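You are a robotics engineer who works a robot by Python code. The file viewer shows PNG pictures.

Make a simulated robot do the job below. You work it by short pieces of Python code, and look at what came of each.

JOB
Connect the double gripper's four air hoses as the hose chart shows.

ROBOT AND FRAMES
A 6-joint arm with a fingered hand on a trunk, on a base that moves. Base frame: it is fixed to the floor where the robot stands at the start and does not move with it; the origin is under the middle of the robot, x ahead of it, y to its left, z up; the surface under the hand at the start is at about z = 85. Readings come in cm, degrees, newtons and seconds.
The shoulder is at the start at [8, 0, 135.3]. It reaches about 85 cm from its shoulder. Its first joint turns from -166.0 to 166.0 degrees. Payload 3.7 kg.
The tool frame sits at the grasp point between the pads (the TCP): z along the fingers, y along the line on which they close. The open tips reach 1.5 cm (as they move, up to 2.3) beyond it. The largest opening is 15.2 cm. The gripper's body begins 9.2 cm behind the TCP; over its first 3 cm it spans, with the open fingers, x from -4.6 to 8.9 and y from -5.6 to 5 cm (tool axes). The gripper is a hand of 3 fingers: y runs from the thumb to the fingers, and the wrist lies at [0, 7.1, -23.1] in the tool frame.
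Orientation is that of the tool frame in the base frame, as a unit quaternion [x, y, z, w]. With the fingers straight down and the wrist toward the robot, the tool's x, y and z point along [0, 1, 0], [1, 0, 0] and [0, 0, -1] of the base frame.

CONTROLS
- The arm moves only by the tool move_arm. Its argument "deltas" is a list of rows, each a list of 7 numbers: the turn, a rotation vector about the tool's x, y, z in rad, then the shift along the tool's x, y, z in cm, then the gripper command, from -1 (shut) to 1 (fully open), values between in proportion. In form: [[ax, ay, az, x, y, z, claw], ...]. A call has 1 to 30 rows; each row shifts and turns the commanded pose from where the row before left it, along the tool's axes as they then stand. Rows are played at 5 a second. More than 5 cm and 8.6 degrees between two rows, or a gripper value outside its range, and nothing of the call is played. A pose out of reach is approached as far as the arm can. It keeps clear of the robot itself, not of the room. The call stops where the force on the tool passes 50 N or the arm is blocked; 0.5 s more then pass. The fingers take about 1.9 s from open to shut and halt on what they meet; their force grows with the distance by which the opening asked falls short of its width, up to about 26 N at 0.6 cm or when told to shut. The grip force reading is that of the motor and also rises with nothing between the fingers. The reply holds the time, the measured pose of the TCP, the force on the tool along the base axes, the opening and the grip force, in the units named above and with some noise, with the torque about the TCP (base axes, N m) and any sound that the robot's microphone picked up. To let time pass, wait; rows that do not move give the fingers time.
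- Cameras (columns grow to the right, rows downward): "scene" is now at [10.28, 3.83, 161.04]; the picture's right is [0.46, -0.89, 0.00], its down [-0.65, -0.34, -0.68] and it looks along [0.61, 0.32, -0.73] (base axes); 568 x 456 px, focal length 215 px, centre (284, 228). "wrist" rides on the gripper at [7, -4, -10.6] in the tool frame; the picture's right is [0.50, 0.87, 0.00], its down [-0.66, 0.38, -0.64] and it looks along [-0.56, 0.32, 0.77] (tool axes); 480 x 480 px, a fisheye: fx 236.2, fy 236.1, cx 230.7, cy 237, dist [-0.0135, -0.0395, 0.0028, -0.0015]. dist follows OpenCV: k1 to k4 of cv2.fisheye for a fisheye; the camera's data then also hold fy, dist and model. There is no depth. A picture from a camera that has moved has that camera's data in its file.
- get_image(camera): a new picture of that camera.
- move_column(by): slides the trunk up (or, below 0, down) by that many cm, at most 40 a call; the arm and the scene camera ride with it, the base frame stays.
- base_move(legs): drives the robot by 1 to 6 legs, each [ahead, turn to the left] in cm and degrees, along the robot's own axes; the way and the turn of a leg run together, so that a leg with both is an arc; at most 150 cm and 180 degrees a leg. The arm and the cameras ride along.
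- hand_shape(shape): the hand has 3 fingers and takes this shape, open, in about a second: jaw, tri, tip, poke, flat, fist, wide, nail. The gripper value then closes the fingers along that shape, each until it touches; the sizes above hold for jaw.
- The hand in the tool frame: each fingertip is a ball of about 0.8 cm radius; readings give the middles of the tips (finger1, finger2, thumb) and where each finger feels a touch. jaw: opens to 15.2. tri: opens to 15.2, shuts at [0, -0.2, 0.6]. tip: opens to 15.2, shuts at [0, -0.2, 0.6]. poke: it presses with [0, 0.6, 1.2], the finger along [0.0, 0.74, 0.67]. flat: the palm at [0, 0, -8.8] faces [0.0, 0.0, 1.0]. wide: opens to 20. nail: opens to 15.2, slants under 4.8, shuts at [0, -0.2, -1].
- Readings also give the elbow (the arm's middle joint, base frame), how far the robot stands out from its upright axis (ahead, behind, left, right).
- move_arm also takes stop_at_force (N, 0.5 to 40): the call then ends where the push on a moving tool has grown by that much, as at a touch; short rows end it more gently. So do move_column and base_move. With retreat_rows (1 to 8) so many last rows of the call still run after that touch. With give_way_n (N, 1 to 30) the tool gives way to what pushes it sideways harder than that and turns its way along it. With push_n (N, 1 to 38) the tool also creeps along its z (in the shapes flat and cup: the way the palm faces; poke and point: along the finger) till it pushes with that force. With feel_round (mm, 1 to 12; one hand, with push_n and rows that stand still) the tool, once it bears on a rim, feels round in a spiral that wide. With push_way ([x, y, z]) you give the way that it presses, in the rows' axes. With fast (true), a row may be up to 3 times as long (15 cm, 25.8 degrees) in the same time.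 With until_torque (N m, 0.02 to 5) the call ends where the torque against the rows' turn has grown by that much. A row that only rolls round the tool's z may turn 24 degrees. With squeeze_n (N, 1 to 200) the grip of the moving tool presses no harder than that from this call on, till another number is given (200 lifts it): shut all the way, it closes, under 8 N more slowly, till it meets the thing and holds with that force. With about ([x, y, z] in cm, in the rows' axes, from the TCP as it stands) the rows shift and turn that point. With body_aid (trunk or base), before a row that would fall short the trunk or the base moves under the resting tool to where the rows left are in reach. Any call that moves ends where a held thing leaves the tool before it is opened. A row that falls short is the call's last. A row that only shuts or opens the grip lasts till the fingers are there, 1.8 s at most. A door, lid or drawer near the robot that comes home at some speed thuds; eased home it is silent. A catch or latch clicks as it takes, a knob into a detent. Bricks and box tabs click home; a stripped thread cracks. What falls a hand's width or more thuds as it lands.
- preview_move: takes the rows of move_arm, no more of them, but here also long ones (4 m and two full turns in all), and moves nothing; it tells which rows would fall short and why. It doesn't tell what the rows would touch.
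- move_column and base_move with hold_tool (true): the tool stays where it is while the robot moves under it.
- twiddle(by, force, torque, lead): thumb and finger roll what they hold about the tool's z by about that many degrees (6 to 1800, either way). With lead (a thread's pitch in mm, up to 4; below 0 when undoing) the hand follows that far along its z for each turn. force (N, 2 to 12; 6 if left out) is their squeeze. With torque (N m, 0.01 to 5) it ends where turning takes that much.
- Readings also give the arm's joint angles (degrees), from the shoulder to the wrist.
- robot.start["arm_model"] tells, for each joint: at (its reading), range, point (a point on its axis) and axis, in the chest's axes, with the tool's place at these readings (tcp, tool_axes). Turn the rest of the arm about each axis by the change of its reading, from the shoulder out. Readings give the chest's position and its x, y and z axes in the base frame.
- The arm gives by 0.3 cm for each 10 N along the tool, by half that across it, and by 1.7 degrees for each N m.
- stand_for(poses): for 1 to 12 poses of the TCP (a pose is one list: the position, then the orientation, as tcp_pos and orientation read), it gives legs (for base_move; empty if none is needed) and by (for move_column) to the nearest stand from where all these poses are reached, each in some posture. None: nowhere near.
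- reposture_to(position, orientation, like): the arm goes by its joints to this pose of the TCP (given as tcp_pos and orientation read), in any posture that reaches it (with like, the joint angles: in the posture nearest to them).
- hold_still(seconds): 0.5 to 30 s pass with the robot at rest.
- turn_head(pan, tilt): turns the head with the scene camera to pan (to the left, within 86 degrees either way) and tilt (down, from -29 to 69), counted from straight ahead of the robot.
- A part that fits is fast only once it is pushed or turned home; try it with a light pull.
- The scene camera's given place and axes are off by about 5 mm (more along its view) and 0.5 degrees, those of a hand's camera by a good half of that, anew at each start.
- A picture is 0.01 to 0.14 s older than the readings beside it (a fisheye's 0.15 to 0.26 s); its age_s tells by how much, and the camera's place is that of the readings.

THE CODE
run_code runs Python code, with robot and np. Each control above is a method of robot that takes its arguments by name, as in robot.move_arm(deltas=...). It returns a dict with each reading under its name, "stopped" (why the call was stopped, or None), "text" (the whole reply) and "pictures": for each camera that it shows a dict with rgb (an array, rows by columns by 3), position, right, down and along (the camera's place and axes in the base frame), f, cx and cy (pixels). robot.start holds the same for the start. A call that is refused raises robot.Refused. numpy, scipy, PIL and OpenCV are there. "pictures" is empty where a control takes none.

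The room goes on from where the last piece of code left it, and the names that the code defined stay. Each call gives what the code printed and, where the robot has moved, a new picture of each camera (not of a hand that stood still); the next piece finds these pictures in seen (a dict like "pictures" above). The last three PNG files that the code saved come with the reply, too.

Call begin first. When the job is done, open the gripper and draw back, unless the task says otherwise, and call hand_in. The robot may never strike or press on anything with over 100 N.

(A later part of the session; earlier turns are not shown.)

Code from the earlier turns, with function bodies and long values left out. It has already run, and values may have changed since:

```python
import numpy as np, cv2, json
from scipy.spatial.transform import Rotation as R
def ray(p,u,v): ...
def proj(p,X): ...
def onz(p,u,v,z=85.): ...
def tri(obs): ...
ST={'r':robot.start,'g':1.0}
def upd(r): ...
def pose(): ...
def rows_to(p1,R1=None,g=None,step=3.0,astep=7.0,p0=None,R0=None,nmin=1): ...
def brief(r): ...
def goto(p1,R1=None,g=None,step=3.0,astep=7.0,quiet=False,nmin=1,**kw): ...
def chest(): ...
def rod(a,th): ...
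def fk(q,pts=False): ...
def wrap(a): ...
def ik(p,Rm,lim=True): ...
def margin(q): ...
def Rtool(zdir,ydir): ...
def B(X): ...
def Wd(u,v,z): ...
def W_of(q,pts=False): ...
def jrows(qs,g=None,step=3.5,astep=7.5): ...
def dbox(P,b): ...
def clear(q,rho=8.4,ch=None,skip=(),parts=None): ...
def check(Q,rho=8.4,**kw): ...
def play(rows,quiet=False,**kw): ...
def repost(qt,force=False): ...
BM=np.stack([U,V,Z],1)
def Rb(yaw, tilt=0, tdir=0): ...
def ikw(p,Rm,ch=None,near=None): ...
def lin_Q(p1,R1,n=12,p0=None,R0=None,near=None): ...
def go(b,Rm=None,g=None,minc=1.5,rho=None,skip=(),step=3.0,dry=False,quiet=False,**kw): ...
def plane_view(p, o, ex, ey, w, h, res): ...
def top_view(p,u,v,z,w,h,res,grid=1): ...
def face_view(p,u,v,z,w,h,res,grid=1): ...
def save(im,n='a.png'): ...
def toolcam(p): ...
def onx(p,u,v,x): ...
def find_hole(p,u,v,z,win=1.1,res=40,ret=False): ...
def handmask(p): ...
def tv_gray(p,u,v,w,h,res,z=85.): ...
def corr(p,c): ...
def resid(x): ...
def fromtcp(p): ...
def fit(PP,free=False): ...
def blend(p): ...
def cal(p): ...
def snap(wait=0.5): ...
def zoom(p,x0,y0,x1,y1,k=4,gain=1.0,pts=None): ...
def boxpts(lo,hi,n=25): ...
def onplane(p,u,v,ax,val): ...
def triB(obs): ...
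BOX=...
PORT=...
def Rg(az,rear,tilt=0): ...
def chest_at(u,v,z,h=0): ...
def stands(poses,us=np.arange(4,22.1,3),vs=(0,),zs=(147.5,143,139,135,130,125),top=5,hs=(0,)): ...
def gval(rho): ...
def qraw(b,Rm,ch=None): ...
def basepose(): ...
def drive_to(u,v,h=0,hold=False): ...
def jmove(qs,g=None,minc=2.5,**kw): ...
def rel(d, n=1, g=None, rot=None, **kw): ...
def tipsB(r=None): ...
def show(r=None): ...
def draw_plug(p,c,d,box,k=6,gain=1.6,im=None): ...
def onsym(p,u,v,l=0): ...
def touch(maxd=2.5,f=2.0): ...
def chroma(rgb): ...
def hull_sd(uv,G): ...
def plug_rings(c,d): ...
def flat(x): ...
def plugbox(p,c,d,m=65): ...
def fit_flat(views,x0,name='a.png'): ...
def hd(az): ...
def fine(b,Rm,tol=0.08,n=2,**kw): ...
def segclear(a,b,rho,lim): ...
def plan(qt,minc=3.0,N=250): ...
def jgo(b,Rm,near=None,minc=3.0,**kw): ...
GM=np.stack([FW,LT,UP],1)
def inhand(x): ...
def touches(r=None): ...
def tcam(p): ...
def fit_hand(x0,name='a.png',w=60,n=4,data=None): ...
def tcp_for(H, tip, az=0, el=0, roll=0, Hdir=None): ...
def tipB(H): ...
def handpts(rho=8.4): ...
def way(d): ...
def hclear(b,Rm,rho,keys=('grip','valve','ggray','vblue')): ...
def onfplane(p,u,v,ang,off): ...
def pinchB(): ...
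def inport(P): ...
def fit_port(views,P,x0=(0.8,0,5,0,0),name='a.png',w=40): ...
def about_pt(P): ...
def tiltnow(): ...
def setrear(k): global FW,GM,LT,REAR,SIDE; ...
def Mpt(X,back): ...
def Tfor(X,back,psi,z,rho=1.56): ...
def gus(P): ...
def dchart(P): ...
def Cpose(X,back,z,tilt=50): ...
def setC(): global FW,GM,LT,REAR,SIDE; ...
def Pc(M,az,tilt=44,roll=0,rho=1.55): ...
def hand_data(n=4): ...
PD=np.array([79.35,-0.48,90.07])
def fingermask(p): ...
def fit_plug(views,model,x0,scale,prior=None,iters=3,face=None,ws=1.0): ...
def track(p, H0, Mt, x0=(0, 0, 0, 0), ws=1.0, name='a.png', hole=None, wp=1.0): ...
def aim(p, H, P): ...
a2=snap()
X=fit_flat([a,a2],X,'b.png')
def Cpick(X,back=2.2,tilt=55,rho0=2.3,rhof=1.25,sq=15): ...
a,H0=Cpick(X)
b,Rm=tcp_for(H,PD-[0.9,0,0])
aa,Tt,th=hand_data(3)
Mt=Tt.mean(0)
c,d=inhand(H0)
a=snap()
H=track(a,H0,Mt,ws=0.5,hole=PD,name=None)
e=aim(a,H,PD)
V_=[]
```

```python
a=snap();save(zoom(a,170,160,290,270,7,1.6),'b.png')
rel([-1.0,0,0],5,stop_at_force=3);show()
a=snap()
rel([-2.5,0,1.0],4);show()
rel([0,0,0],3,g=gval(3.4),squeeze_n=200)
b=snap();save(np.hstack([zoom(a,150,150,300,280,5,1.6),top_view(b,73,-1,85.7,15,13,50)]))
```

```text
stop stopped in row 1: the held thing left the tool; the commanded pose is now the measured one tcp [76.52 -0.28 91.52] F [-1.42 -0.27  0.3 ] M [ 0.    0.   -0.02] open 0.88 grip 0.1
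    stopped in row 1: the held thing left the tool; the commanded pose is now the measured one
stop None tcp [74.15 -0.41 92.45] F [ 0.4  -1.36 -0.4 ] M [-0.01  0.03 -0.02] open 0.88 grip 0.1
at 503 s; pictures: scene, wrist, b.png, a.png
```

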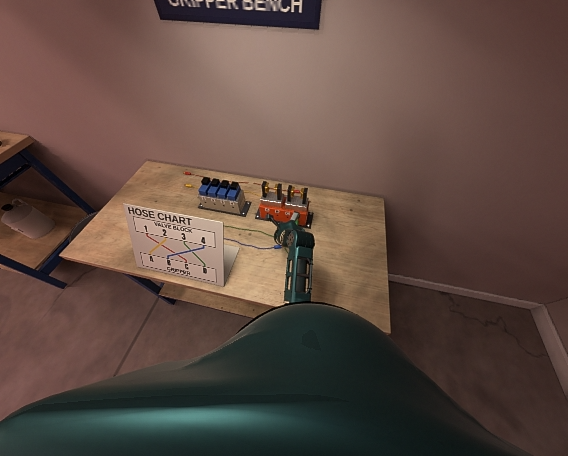

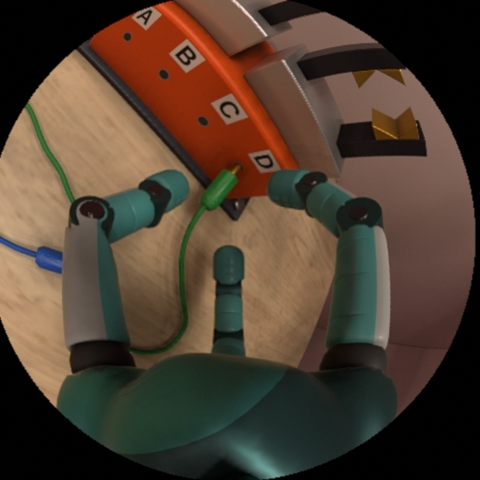

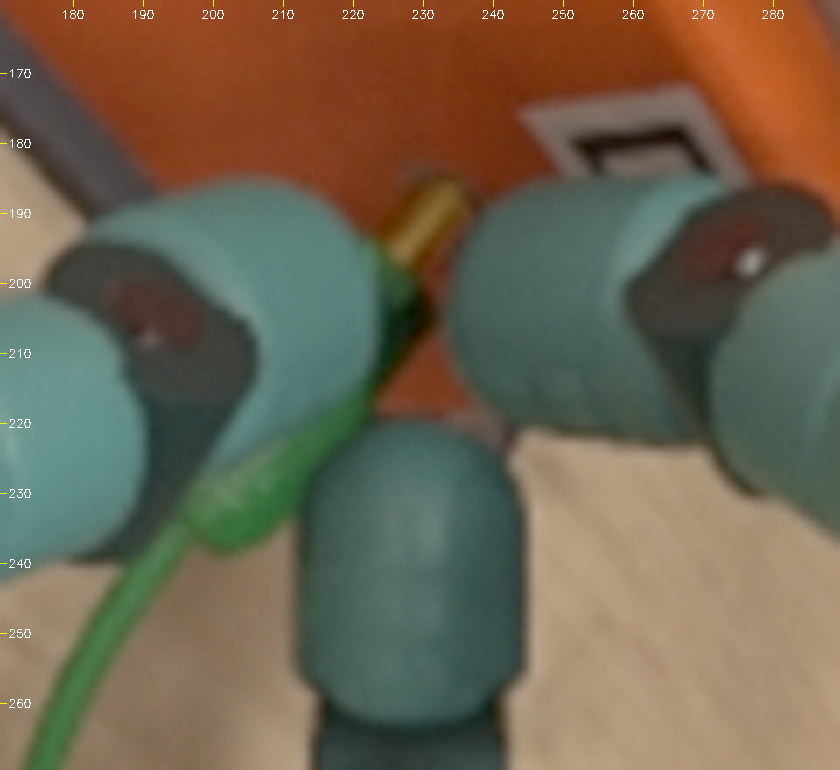

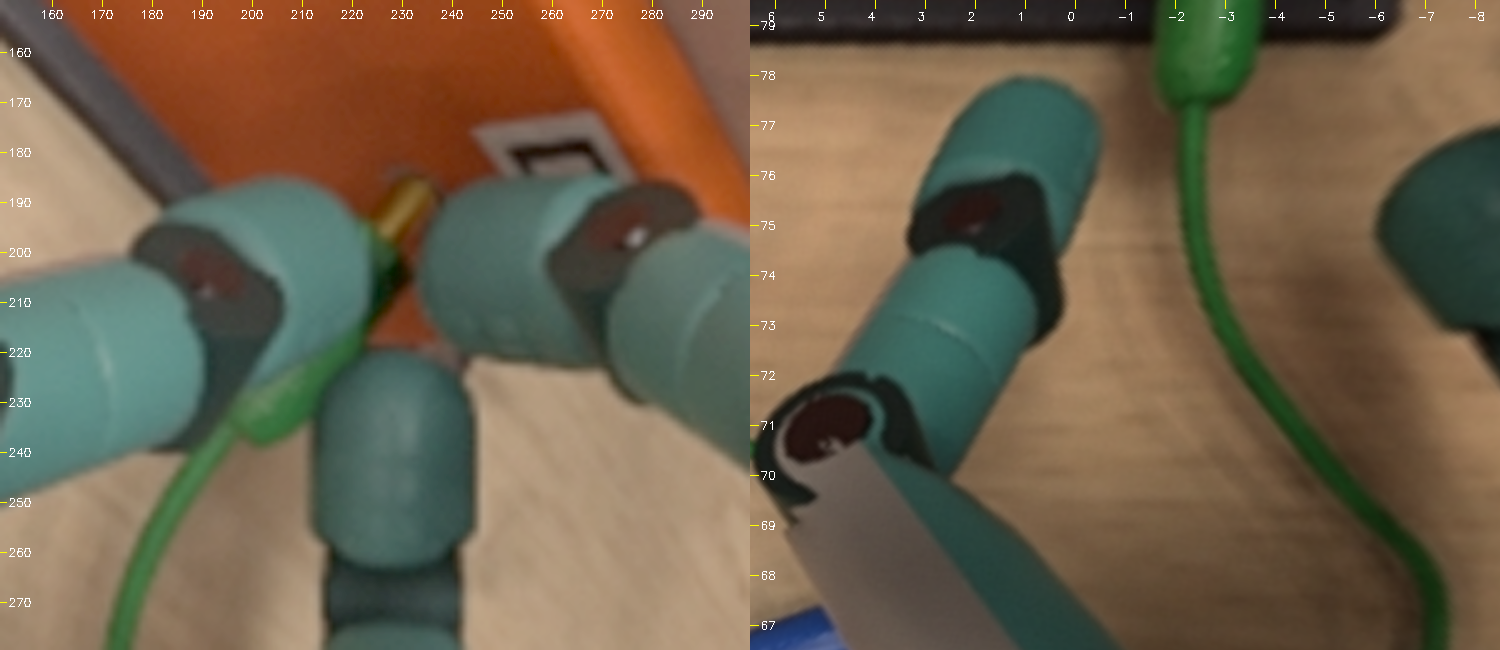

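```python
v1=b
bb,Rm=Pc([73.8,-0.5,90.6],0,62);go(bb,Rm,minc=0.5,step=1);v2=snap()
bb,Rm=Pc([73.8,-0.5,91.2],12,50,-15);go(bb,Rm,minc=0.5,step=1);v3=snap()
PDs=np.array([79.35,-0.42,90.08]);m=inport(PDs)
x=fit_plug([v1,v2,v3],m,[1.1,0,15,0,0],[.1,2,2,.1,.1],prior=lambda x:np.repeat(x[3:5]*2,40),iters=4,ws=0.3);print(x);XP=x
save(np.hstack([draw_plug(p,*m(x),plugbox(p,*m(x),45),6) for p in (v1,v2,v3)]))
```

```text
clear ('grip', (2.1, 'tip', 0)) q [ -2.   5.   0.  96.  35. -64.  41.]
at [73.6  -0.55 91.7 ] F [ 0.08 -0.58  0.5 ] open 5.06
clear ('grip', (2.3, 'tip', 9)) q [ -4.  14.   0.  96.  22. -87.  40.]
at [73.71 -0.27 91.92] F [ 0.15 -0.17  0.7 ] open 5.06
[ 0.85  2.88 14.62  0.06 -0.05]
at 506 s; pictures: scene, wrist, a.png
```

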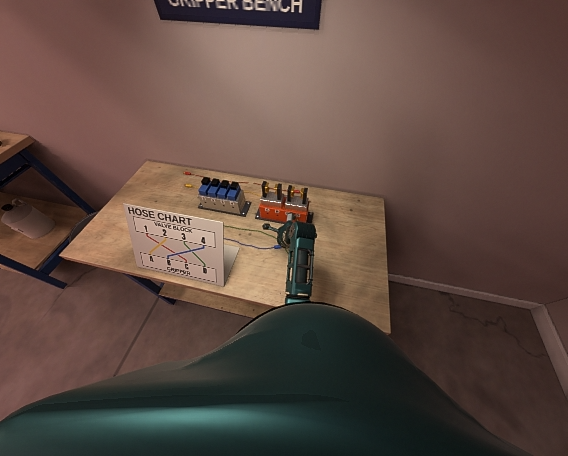

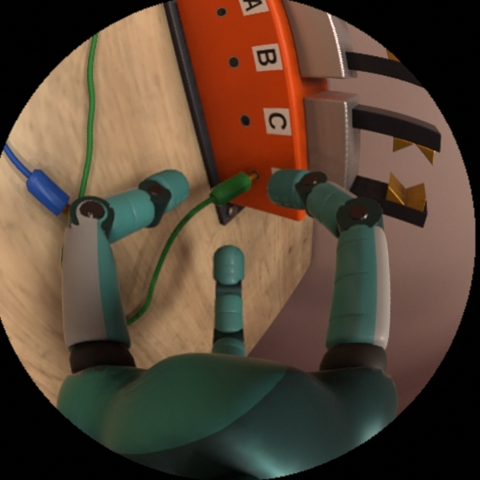

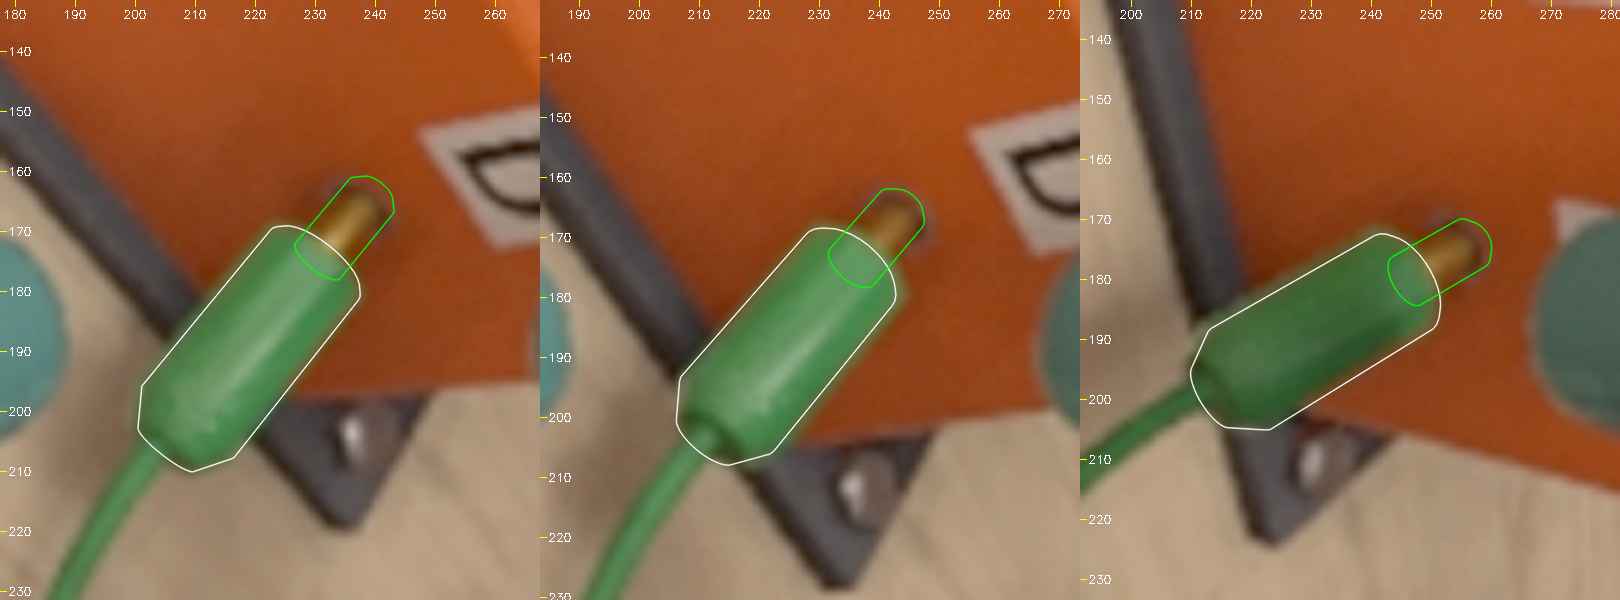

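```python
def Pax(P,az,tilt,roll=0,rear='C'):
    a=np.radians(az);Rm=rod(BM@hd(az),np.radians(roll))@Rg(az,rear,tilt)
    return np.array(P,float)-BM.T@Rm@np.array([0,0,0.6]),Rm
c,d=m(XP);Pg=B(c-1.9*d);print(Pg)
rel([0,0,0],3,g=gval(2.7))
bb,Rm=Pax(Pg+[-2,0,1.2],3,68);go(bb,Rm,minc=0.5,step=.7,stop_at_force=3)
bb,Rm=Pax(Pg,3,68);go(bb,Rm,minc=0.3,step=.3,stop_at_force=3);fine(bb,Rm)
a=snap();show();print(tipsB())
x=fit_plug([a],m,XP,[.1,2,2,.1,.1],prior=lambda x:np.repeat(np.r_[(x[3:5]-XP[3:5])*2,(x[1]-XP[1])*.03],40),iters=3,ws=0.3);print(x)
save(draw_plug(a,*m(x),(150,140,310,280),6))
```

```text
[76.69 -0.49 89.34]
clear ('grip', (2.7, 'tip', 0)) q [ -1.   4.   0.  91.  41. -57.  28.]
at [74.2  -0.5  90.81] F [0.3 0.2 0.4] open 3.78
clear ('grip', (0.8, 'tip', 11)) q [ -1.   8.   0.  83.  43. -55.  25.]
at [76.04 -0.58 89.59] F [-0.    0.76  0.4 ] open 3.78
stop None tcp [76.2  -0.63 89.62] F [-0.54  0.77  0.2 ] M [-0.02 -0.01 -0.02] open 3.78 grip 0.0
    mean force: [0.15, 0.43, 0.16]
[[77.79 -0.55 91.87]
 [76.36 -3.05 88.18]
 [76.14  1.7  88.15]]
[ 1.12 -0.85  7.25  0.11  0.01]
at 512 s; pictures: scene, wrist, a.png
```

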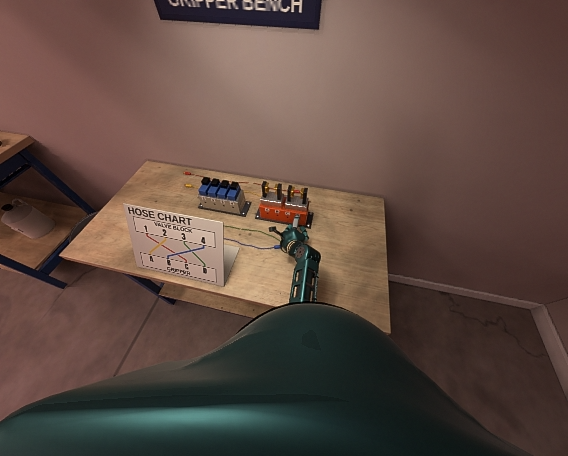

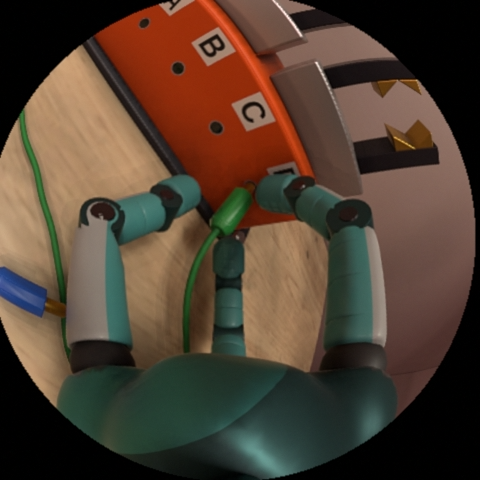

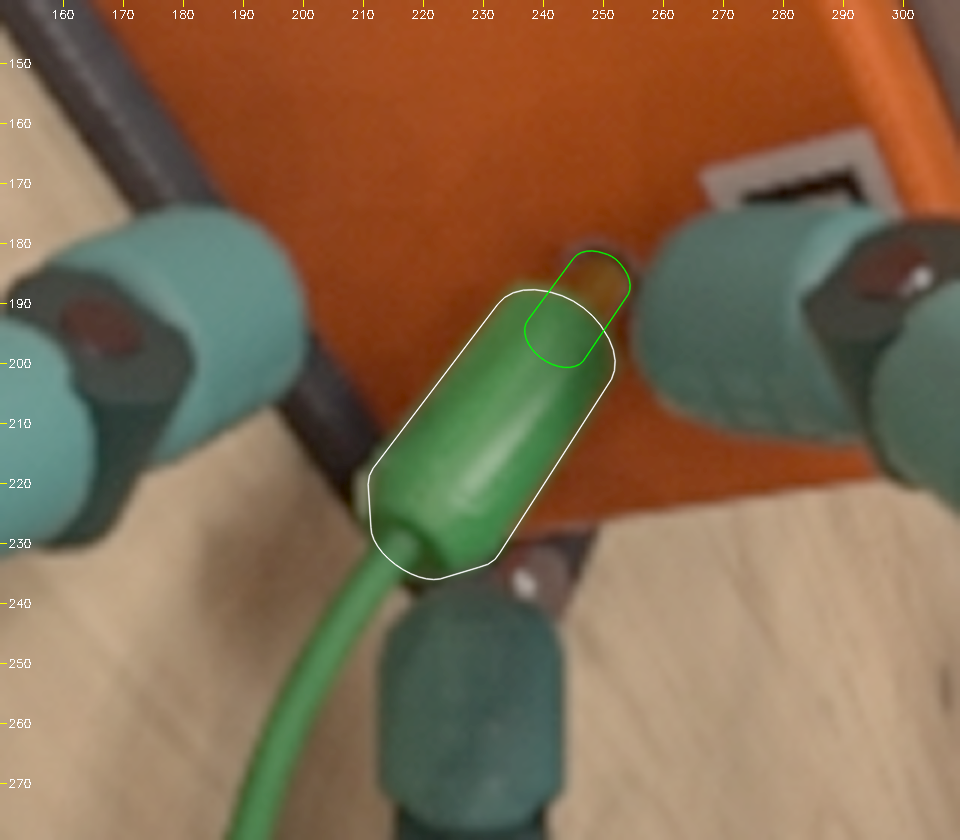

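```python
rel([0,0.1,0.1],2)
rel([0,0,0],3,g=gval(2.1),squeeze_n=3);show()
rel([0,0,0],4,g=gval(1.4));show()
a=snap();show();print(tipsB());print([None if t is None else B(pose()[0]+pose()[1].apply(t)) for t in touches()])
save(zoom(a,170,150,300,270,7,1.6))
```

```text
stop None tcp [76.09 -0.47 89.81] F [ 0.   -0.76  0.3 ] M [-0.03  0.01 -0.04] open 2.59 grip 0.0
    mean force: [0.11, 0.28, 0.11]
stop None tcp [76.11 -0.48 89.83] F [ 0.38 -0.38  1.  ] M [0.   0.   0.01] open 1.72 grip 2.4
    mean force: [0.22, -0.15, 0.42]
    touch: [[0.84, 0.54, 1.01], [-0.86, 0.31, 0.36], [-0.05, -0.84, 0.3]]
stop None tcp [76.11 -0.48 89.83] F [0.71 0.14 1.1 ] M [ 0.01 -0.    0.  ] open 1.73 grip 2.9
    mean force: [0.66, 0.05, 1.32]
    touch: [[0.91, 0.49, 1.07], [-0.94, 0.34, 0.42], [-0.09, -0.81, 0.28]]
[[77.16 -0.49 91.  ]
 [76.29 -1.9  88.85]
 [76.17  0.84 88.94]]
[array([77.49, -0.38, 90.39]), array([76.3 , -1.24, 89.08]), array([76.16,  0.18, 89.27])]
at 516 s; pictures: scene, wrist, a.png
```

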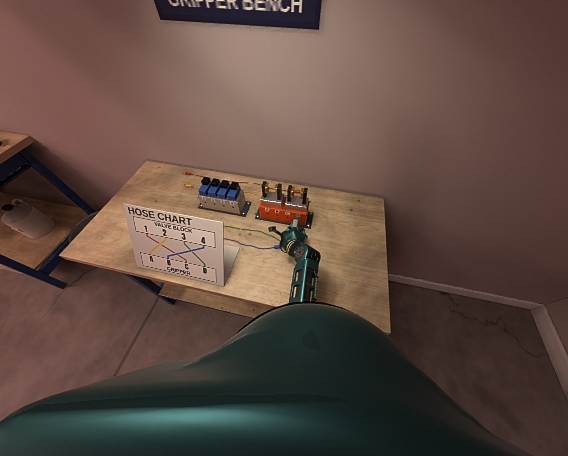

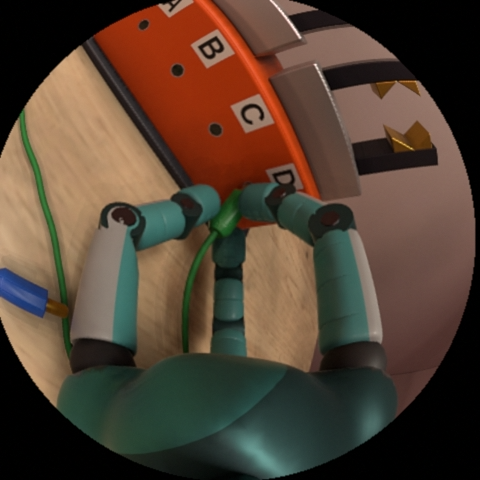

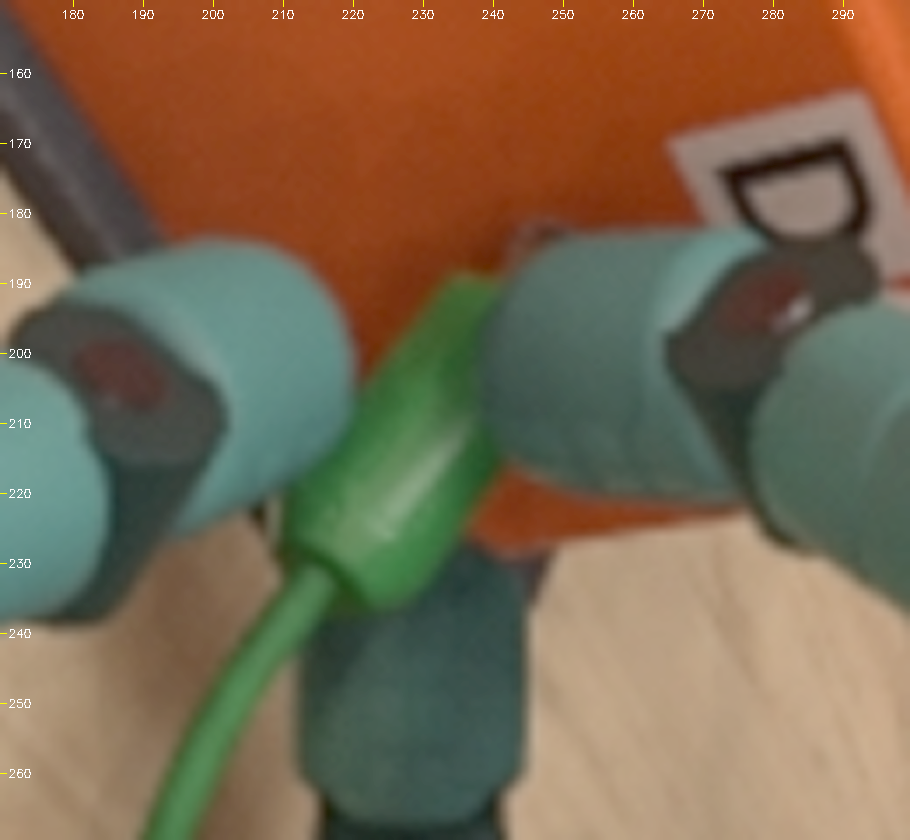

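```python
def meanF(t=0.6):
    r=upd(robot.hold_still(seconds=t));mf=[l for l in r['text'].split('\n') if l.startswith('mean')][0];return B(np.array(eval(mf[12:])))
def tB(): return [None if t is None else np.round(B(pose()[0]+pose()[1].apply(t)),2).tolist() for t in touches()]
def extra(r):
    known=('clock','tcp_pos','orientation','force','moment','opening','grip_force','shape','fingertips','joint angles','elbow','trunk travel','robot x','stands out','chest','head pan','joints allow','touch','mean force')
    return [l for l in r['text'].split('\n') if not l.startswith(known)]
rel([0.08,0.08,0.5],6);print(meanF(),tB())
rel([0,0,0],4,g=gval(1.1),squeeze_n=15);print(meanF(),tB(),ST['r']['grip_force'])
V_=[snap(0)]
for i in range(8):
    r=rel([0.15,0,0],2);ex=extra(r)
    F=meanF();print(i,B(pose()[0]),'F',F,ST['r']['grip_force'],tB(),ex,extra(ST['r']))
    if F[0]<-9 or r['stopped'] or abs(F[1])>4 or abs(F[2])>4: break
V_.append(snap(0))
save(np.hstack([zoom(x,180,160,290,260,7,1.6) for x in V_]))
```

```text
[-1.22 -0.53 -0.46] [[77.24, -0.42, 90.59], [76.53, -1.13, 89.51], [76.47, 0.2, 89.63]]
[-0.02 -0.45  1.4 ] [[77.35, -0.26, 90.56], [76.53, -1.03, 89.47], [76.41, 0.26, 89.55]] 15.0
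0 [76.5  -0.37 90.17] F [-2.39 -0.94  1.35] 15.0 [[77.64, -0.32, 90.64], [76.71, -1.02, 89.54], [76.57, 0.31, 89.58]] [] []
1 [76.54 -0.37 90.19] F [-2.66 -1.47  0.84] 14.6 [[77.62, -0.29, 90.64], [76.7, -1.07, 89.52], [76.63, 0.29, 89.55]] [] []
2 [76.43 -0.36 90.24] F [-4.6  -1.71  1.03] 14.7 [[77.41, -0.4, 90.6], [76.64, -1.04, 89.56], [76.61, 0.26, 89.67]] [] []
3 [76.63 -0.38 90.2 ] F [-3.5  -1.24  0.65] 14.7 [[77.7, -0.32, 90.47], [76.84, -1.02, 89.56], [76.63, 0.29, 89.64]] [] []
4 [76.83 -0.37 90.14] F [-5.14 -0.71  2.  ] 14.8 [[77.83, -0.34, 90.54], [77.06, -0.99, 89.58], [76.93, 0.24, 89.56]] [] []
5 [76.77 -0.4  90.24] F [-6.07 -0.47  1.75] 15.0 [[77.77, -0.34, 90.73], [77.01, -1.06, 89.55], [76.79, 0.3, 89.77]] [] []
6 [76.81 -0.38 90.27] F [-7.11 -0.59  1.76] 14.7 [[77.82, -0.41, 90.68], [77.01, -1.03, 89.68], [76.88, 0.24, 89.73]] [] []
7 [76.87 -0.35 90.23] F [-10.12  -1.74   2.47] 14.9 [[78.05, -0.45, 90.68], [77.05, -0.96, 89.53], [76.89, 0.22, 89.68]] [] []
at 532 s; pictures: scene, wrist, a.png
```

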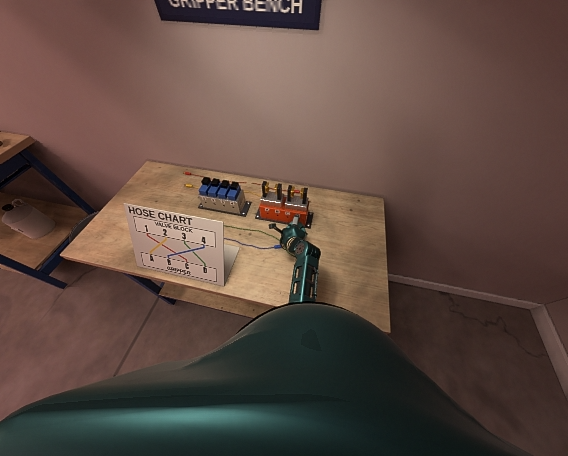

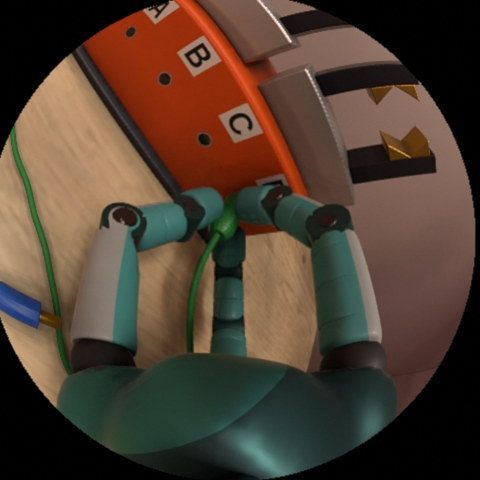

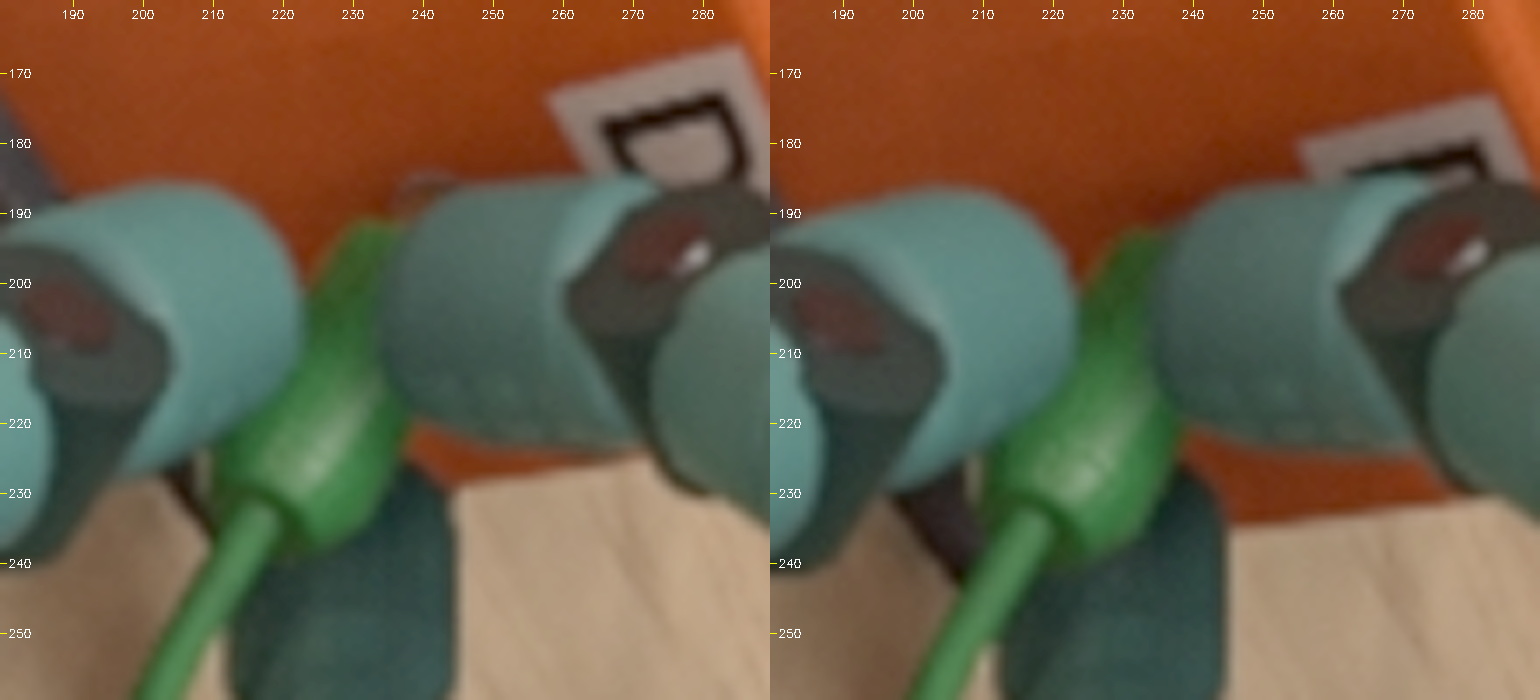

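```python
rel([0,-0.05,0.06],2,squeeze_n=24)
for i in range(8):
    r=rel([0.15,0,0],2);ex=extra(r)
    F=meanF();print(i,B(pose()[0]),'F',F,ST['r']['grip_force'],tB(),ex,extra(ST['r']))
    if F[0]<-19 or r['stopped'] or abs(F[1])>6 or abs(F[2])>7: break
a=snap(0)
save(zoom(a,180,160,290,260,7,1.6))
```

```text
0 [77.13 -0.4  90.42] F [-10.66  -0.31   3.49] 24.3 [[78.19, -0.49, 90.92], [77.26, -1.09, 89.77], [77.17, 0.14, 89.85]] [] []
1 [77.13 -0.38 90.34] F [-12.04  -0.59   3.08] 23.7 [[78.21, -0.47, 90.77], [77.21, -1.0, 89.7], [77.18, 0.16, 89.78]] [] []
2 [77.37 -0.49 90.35] F [-9.51  0.48  2.51] 24.0 [[78.38, -0.45, 90.81], [77.5, -1.17, 89.83], [77.44, 0.1, 89.82]] ['heard: snap'] []
3 [77.46 -0.36 90.39] F [-11.95  -0.18   3.  ] 24.1 [[78.48, -0.4, 90.83], [77.57, -1.05, 89.82], [77.59, 0.18, 89.84]] [] []
4 [77.47 -0.37 90.38] F [-13.32   1.18   2.85] 23.9 [[78.52, -0.36, 90.96], [77.59, -1.07, 89.78], [77.62, 0.19, 89.86]] [] []
5 [77.48 -0.37 90.39] F [-15.17   0.57   3.71] 24.3 [[78.64, -0.35, 90.89], [77.54, -1.01, 89.77], [77.5, 0.13, 89.94]] [] []
6 [77.5  -0.37 90.39] F [-17.07   1.17   5.14] 23.5 [[78.63, -0.34, 90.83], [77.63, -0.97, 89.78], [77.61, 0.31, 89.82]] [] []
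7 [77.52 -0.37 90.39] F [-18.75   0.     5.29] 23.6 [[78.68, -0.36, 90.8], [77.63, -1.02, 89.9], [77.54, 0.29, 89.85]] [] []
at 544 s; pictures: scene, wrist, a.png
```

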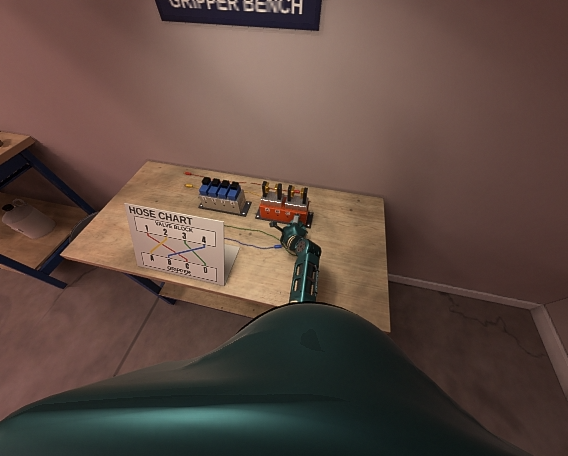

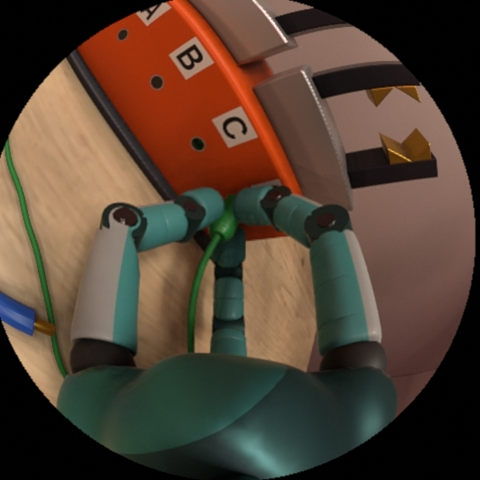

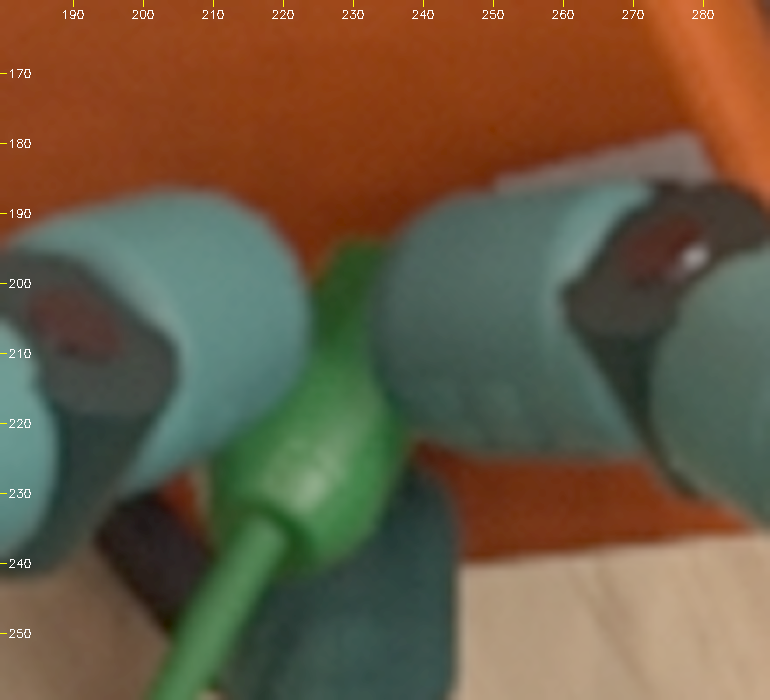

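```python
for d in(0.6,0.3,0.15,0.15,0.15):
    rel([-d,0,0],3);F=meanF();print(B(pose()[0]),F,extra(ST['r']))
    if F[0]>2.5: break
rel([0.12,0,0],2)
rel([0,0,0],3,g=gval(2.0),squeeze_n=200);show()
rel([-0.6,0,0],3,stop_at_force=4);rel([0,0,0],3,g=gval(2.7));show()
rel([-1.6,0,1.8],5,stop_at_force=4);show()
v1=snap()
m=inport(PDs);x=fit_plug([v1],m,[0.1,0,0,0,0],[.1,2,2,.1,.1],prior=lambda x:np.repeat(np.r_[x[3:5]*2,x[1]*.05],40),iters=4,ws=0.0);print(x)
save(draw_plug(v1,*m(x),plugbox(v1,*m(x),55),7))
```

```text
[77.49 -0.36 90.38] [-10.51   0.2    4.16] []
[77.45 -0.36 90.39] [-5.9   0.14  1.95] []
[77.44 -0.37 90.39] [-4.26  0.14  1.82] []
[77.46 -0.42 90.35] [-0.39  2.13  1.93] []
[77.44 -0.44 90.34] [1.81 1.59 2.24] []
stop None tcp [77.4  -0.5  90.22] F [-0.41  0.06  0.1 ] M [ 0.03 -0.03  0.04] open 2.27 grip 0.1
    mean force: [-0.41, 0.82, 0.89]
stop None tcp [76.92 -0.45 90.27] F [ 0.11 -0.26 -0.4 ] M [ 0.    0.   -0.04] open 3.81 grip 0.1
    mean force: [0.26, -0.13, -0.01]
stop None tcp [75.12 -0.49 92.16] F [0.45 0.03 0.6 ] M [-0.   -0.01  0.01] open 3.81 grip 0.0
[ 0.02  1.5   2.37 -0.01  0.1 ]
at 557 s; pictures: scene, wrist, a.png
```

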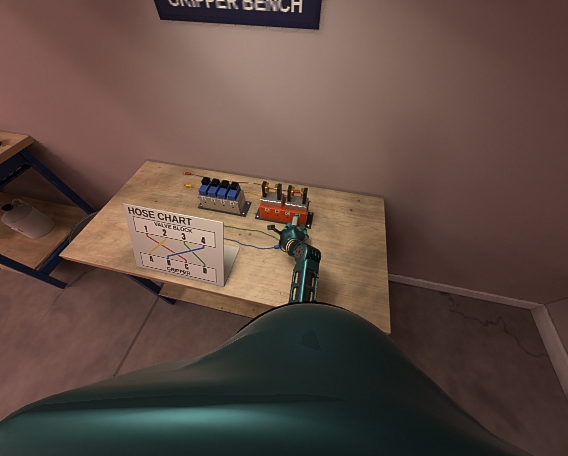

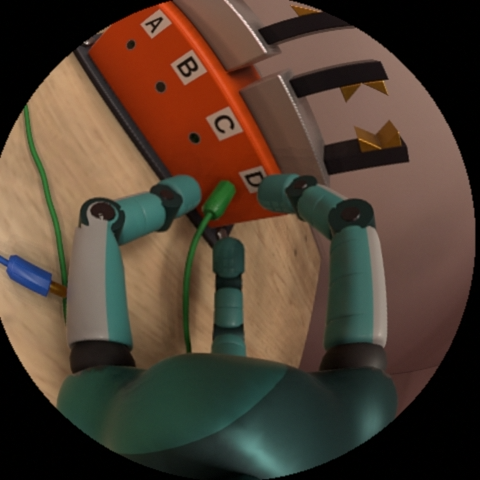

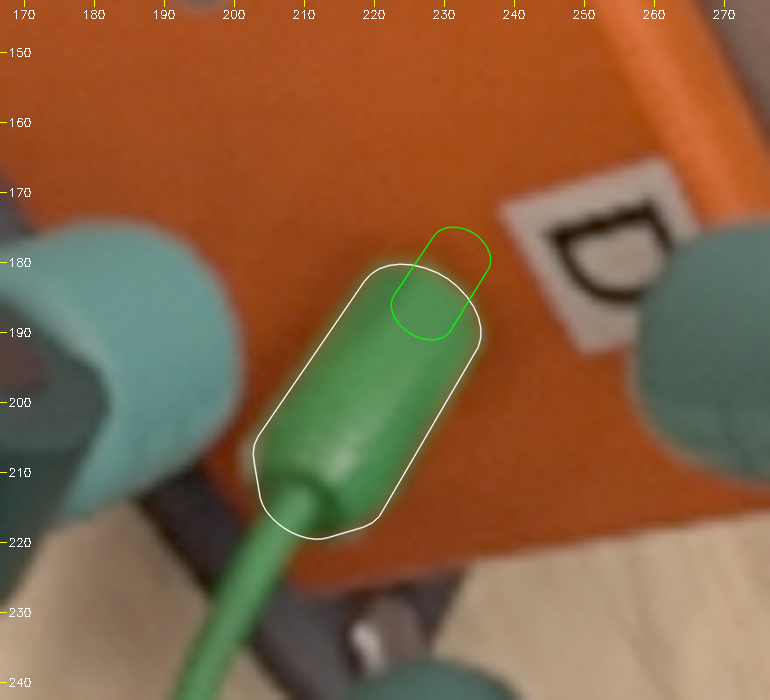

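```python
def handpts(rho=8.4,nail=None):
    pts=[];rad=[];nm=[]
    if nail is None: nail=ST.get('nail',ST['r']['shape']=='nail') and rho<3.3
    if nail:
        zt=-1.0;rd=rho+2.33;zd=-1.45;rm=np.interp(rho,[.8,1.5,2.0,3.2],[5.5,5.9,6.3,6.9]);zm=np.interp(rho,[.8,1.5,3.2],[-4.0,-4.25,-4.7])
    else:
        zt=.6;rd=np.interp(rho,[.8,1.74,8.4],[1.79,2.87,8.34]);zd=np.interp(rho,[.8,1.74,8.4],[-.9,-1.2,-1.6])
        rm=np.interp(rho,[.8,1.74,4,8.4],[4.45,5.3,6.6,7.2]);zm=np.interp(rho,[.8,1.74,8.4],[-3.8,-4.0,-4.8])
    for a in (30,150,270):
        e=np.array([np.cos(np.radians(a)),np.sin(np.radians(a)),0])
        K=[e*rho+[0,0,zt],e*rd+[0,0,zd],e*rm+[0,0,zm],e*4.0+[0,0,-9.5]];RR=[.85,.95,1.05,1.1]
        for i in range(3):
            for t in np.linspace(0,1,4)[(1 if i else 0):]: pts.append(K[i]+(K[i+1]-K[i])*t);rad.append(RR[i]+(RR[i+1]-RR[i])*t);nm.append('tip' if (i==0) else 'fing')
    pts.append([0,0,-13]);rad.append(5.2);nm.append('palm')
    pts.append([7,-4,-11.5]);rad.append(2.6);nm.append('cam')
    pts.append([0,3,-18]);rad.append(4.6);nm.append('flange')
    pts.append([0,7.1,-23.1]);rad.append(4.3);nm.append('wrist')
    return np.array(pts,float),np.array(rad),nm
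def clear(q,rho=8.4,ch=None,skip=(),parts=None):
    cp,cR=ch if ch is not None else chest()
    p,Rm,P=fk(q,True);hp,hr,nm=handpts(rho)
    pts=list(p+hp@Rm.T);rad=list(hr);nm=list(nm)
    for t in np.linspace(0,1,9): pts.append(P[3]+(P[4]-P[3])*t);rad.append(5-.7*t);nm.append('fore')
    pts.append((P[2]+P[3])/2);rad.append(5.7);nm.append('fore')
    for t in np.linspace(0,1,7): pts.append(P[1]+(P[2]-P[1])*t);rad.append(6.3);nm.append('upper')
    Pb=B(cp+np.array(pts)@cR.T);rad=np.array(rad);out=[]
    if parts is not None:
        m=np.array([n in parts for n in nm]);Pb=Pb[m];rad=rad[m];nm=[n for n in nm if n in parts]
    for k,b in BOX.items():
        if k in skip: continue
        d=dbox(Pb,b)-rad;i=d.argmin();out.append((round(float(d[i]),1),k,nm[i]))
    d=dchart(Pb)-rad;i=d.argmin();out.append((round(float(d[i]),1),'chart',nm[i]))
    return sorted(out)
def Pn(M,az,tilt=0,rear='thumb',roll=0,zt=-1.0):
    # TCP pose with the pinch centre at M, hand heading az
    Rm=rod(BM@hd(az),np.radians(roll))@Rg(az,rear,tilt);ang=np.radians({'f1':210,'thumb':90,'f2':330}[rear])
    return np.array(M,float)-BM.T@Rm@np.array([.78*np.cos(ang),.78*np.sin(ang),zt]),Rm
bb,Rm=Pc([68,-4,100],0,40);go(bb,Rm,minc=1)
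r=upd(robot.turn_head(pan=25,tilt=50));S3=robot.get_image(camera='scene')['pictures']['scene']
save(top_view(S3,75,25,85.3,130,64,12,grid=5),'b.png')
US=(16,19,21.5);ZS=(147.7,144,140,136)
for k in('B','3','1'):
    v=PORT[k][1];print(k);_=stands([Pn([74.5,v,89.4],3,11),Pn([76.5,v,89.4],3,11),Pn([76.5,v,90],0,32),Pn([77.5,v,90],0,32)],us=US,vs=v+np.array([-25,-12,0,12,25]),zs=ZS,top=3)
for rear in('thumb','f2'):
    print('greenL',rear);_=stands([Pn([71.5,33.3,85.8],104,0,rear),Pn([71.5,33.3,88],104,0,rear)],us=(13,)+US,vs=(0,10,20,30,40,50,60,70),zs=ZS,top=3)
```

```text
clear ('grip', (2.5, 'tip', 0)) q [   4.   15.    0.  117.   37. -111.   67.]
at [ 68.28  -4.01 100.62] F [-1.38  0.58  0.  ] open 3.81
B
(np.float64(3.0), 2.6, (21.5, np.float64(20.28), 144, 0), [[14, 36, 49, -9, -112, -19], [14, 42, 36, -8, -106, -17], [16, 22, 72, -2, -102, -17], [16, 24, 69, -2, -101, -16]])
(np.float64(2.8), 2.6, (21.5, np.float64(8.28), 147.7, 0), [[0, 35, 42, -1, -106, -3], [0, 44, 24, -1, -97, -3], [0, 19, 68, 0, -96, 0], [0, 21, 65, 0, -94, 0]])
(np.float64(2.5), 2.6, (19, np.float64(8.28), 144, 0), [[0, 39, 43, -2, -110, -3], [0, 48, 24, -1, -101, -3], [0, 24, 70, 0, -101, 0], [0, 26, 66, 0, -100, 0]])
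3
(-2.8, -1.1, (21.5, np.float64(33.0), 147.7, 0), [[0, 35, 42, -1, -106, -3], [0, 44, 24, -1, -97, -3], [0, 19, 68, 0, -96, 0], [0, 21, 65, 0, -94, 0]])
(-5.5, -2.2, (19, np.float64(33.0), 144, 0), [[0, 39, 43, -2, -110, -3], [0, 48, 24, -1, -101, -3], [0, 24, 70, 0, -101, 0], [0, 26, 66, 0, -100, 0]])
(-6.0, -2.4, (21.5, np.float64(21.0), 144, 0), [[-14, 36, 48, 6, -113, 12], [-14, 42, 36, 5, -106, 11], [-16, 22, 72, 2, -102, 17], [-16, 24, 69, 2, -101, 16]])
1
(-2.8, -1.1, (21.5, np.float64(41.8), 147.7, 0), [[0, 35, 42, -1, -106, -3], [0, 44, 24, -1, -97, -3], [0, 19, 68, 0, -96, 0], [0, 21, 65, 0, -94, 0]])
(-5.5, -2.2, (19, np.float64(41.8), 144, 0), [[0, 39, 43, -2, -110, -3], [0, 48, 24, -1, -101, -3], [0, 24, 70, 0, -101, 0], [0, 26, 66, 0, -100, 0]])
(-6.0, -2.4, (21.5, np.float64(29.799999999999997), 144, 0), [[-14, 36, 48, 6, -113, 12], [-14, 42, 36, 5, -106, 11], [-16, 22, 72, 2, -102, 17], [-16, 24, 69, 2, -101, 16]])
greenL thumb
(-0.8, -0.3, (21.5, 60, 147.7, 0), [[27, 38, 25, -45, -44, -103], [27, 33, 41, -38, -52, -113]])
(-2.2, -0.9, (21.5, 20, 147.7, 0), [[-26, 35, 31, -40, -79, -66], [-26, 31, 44, -39, -86, -72]])
(-4.0, -1.6, (19, 50, 147.7, 0), [[14, 32, 36, -43, -56, -97], [14, 29, 47, -40, -62, -103]])
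greenL f2
at 560 s; pictures: scene, wrist, b.png
```

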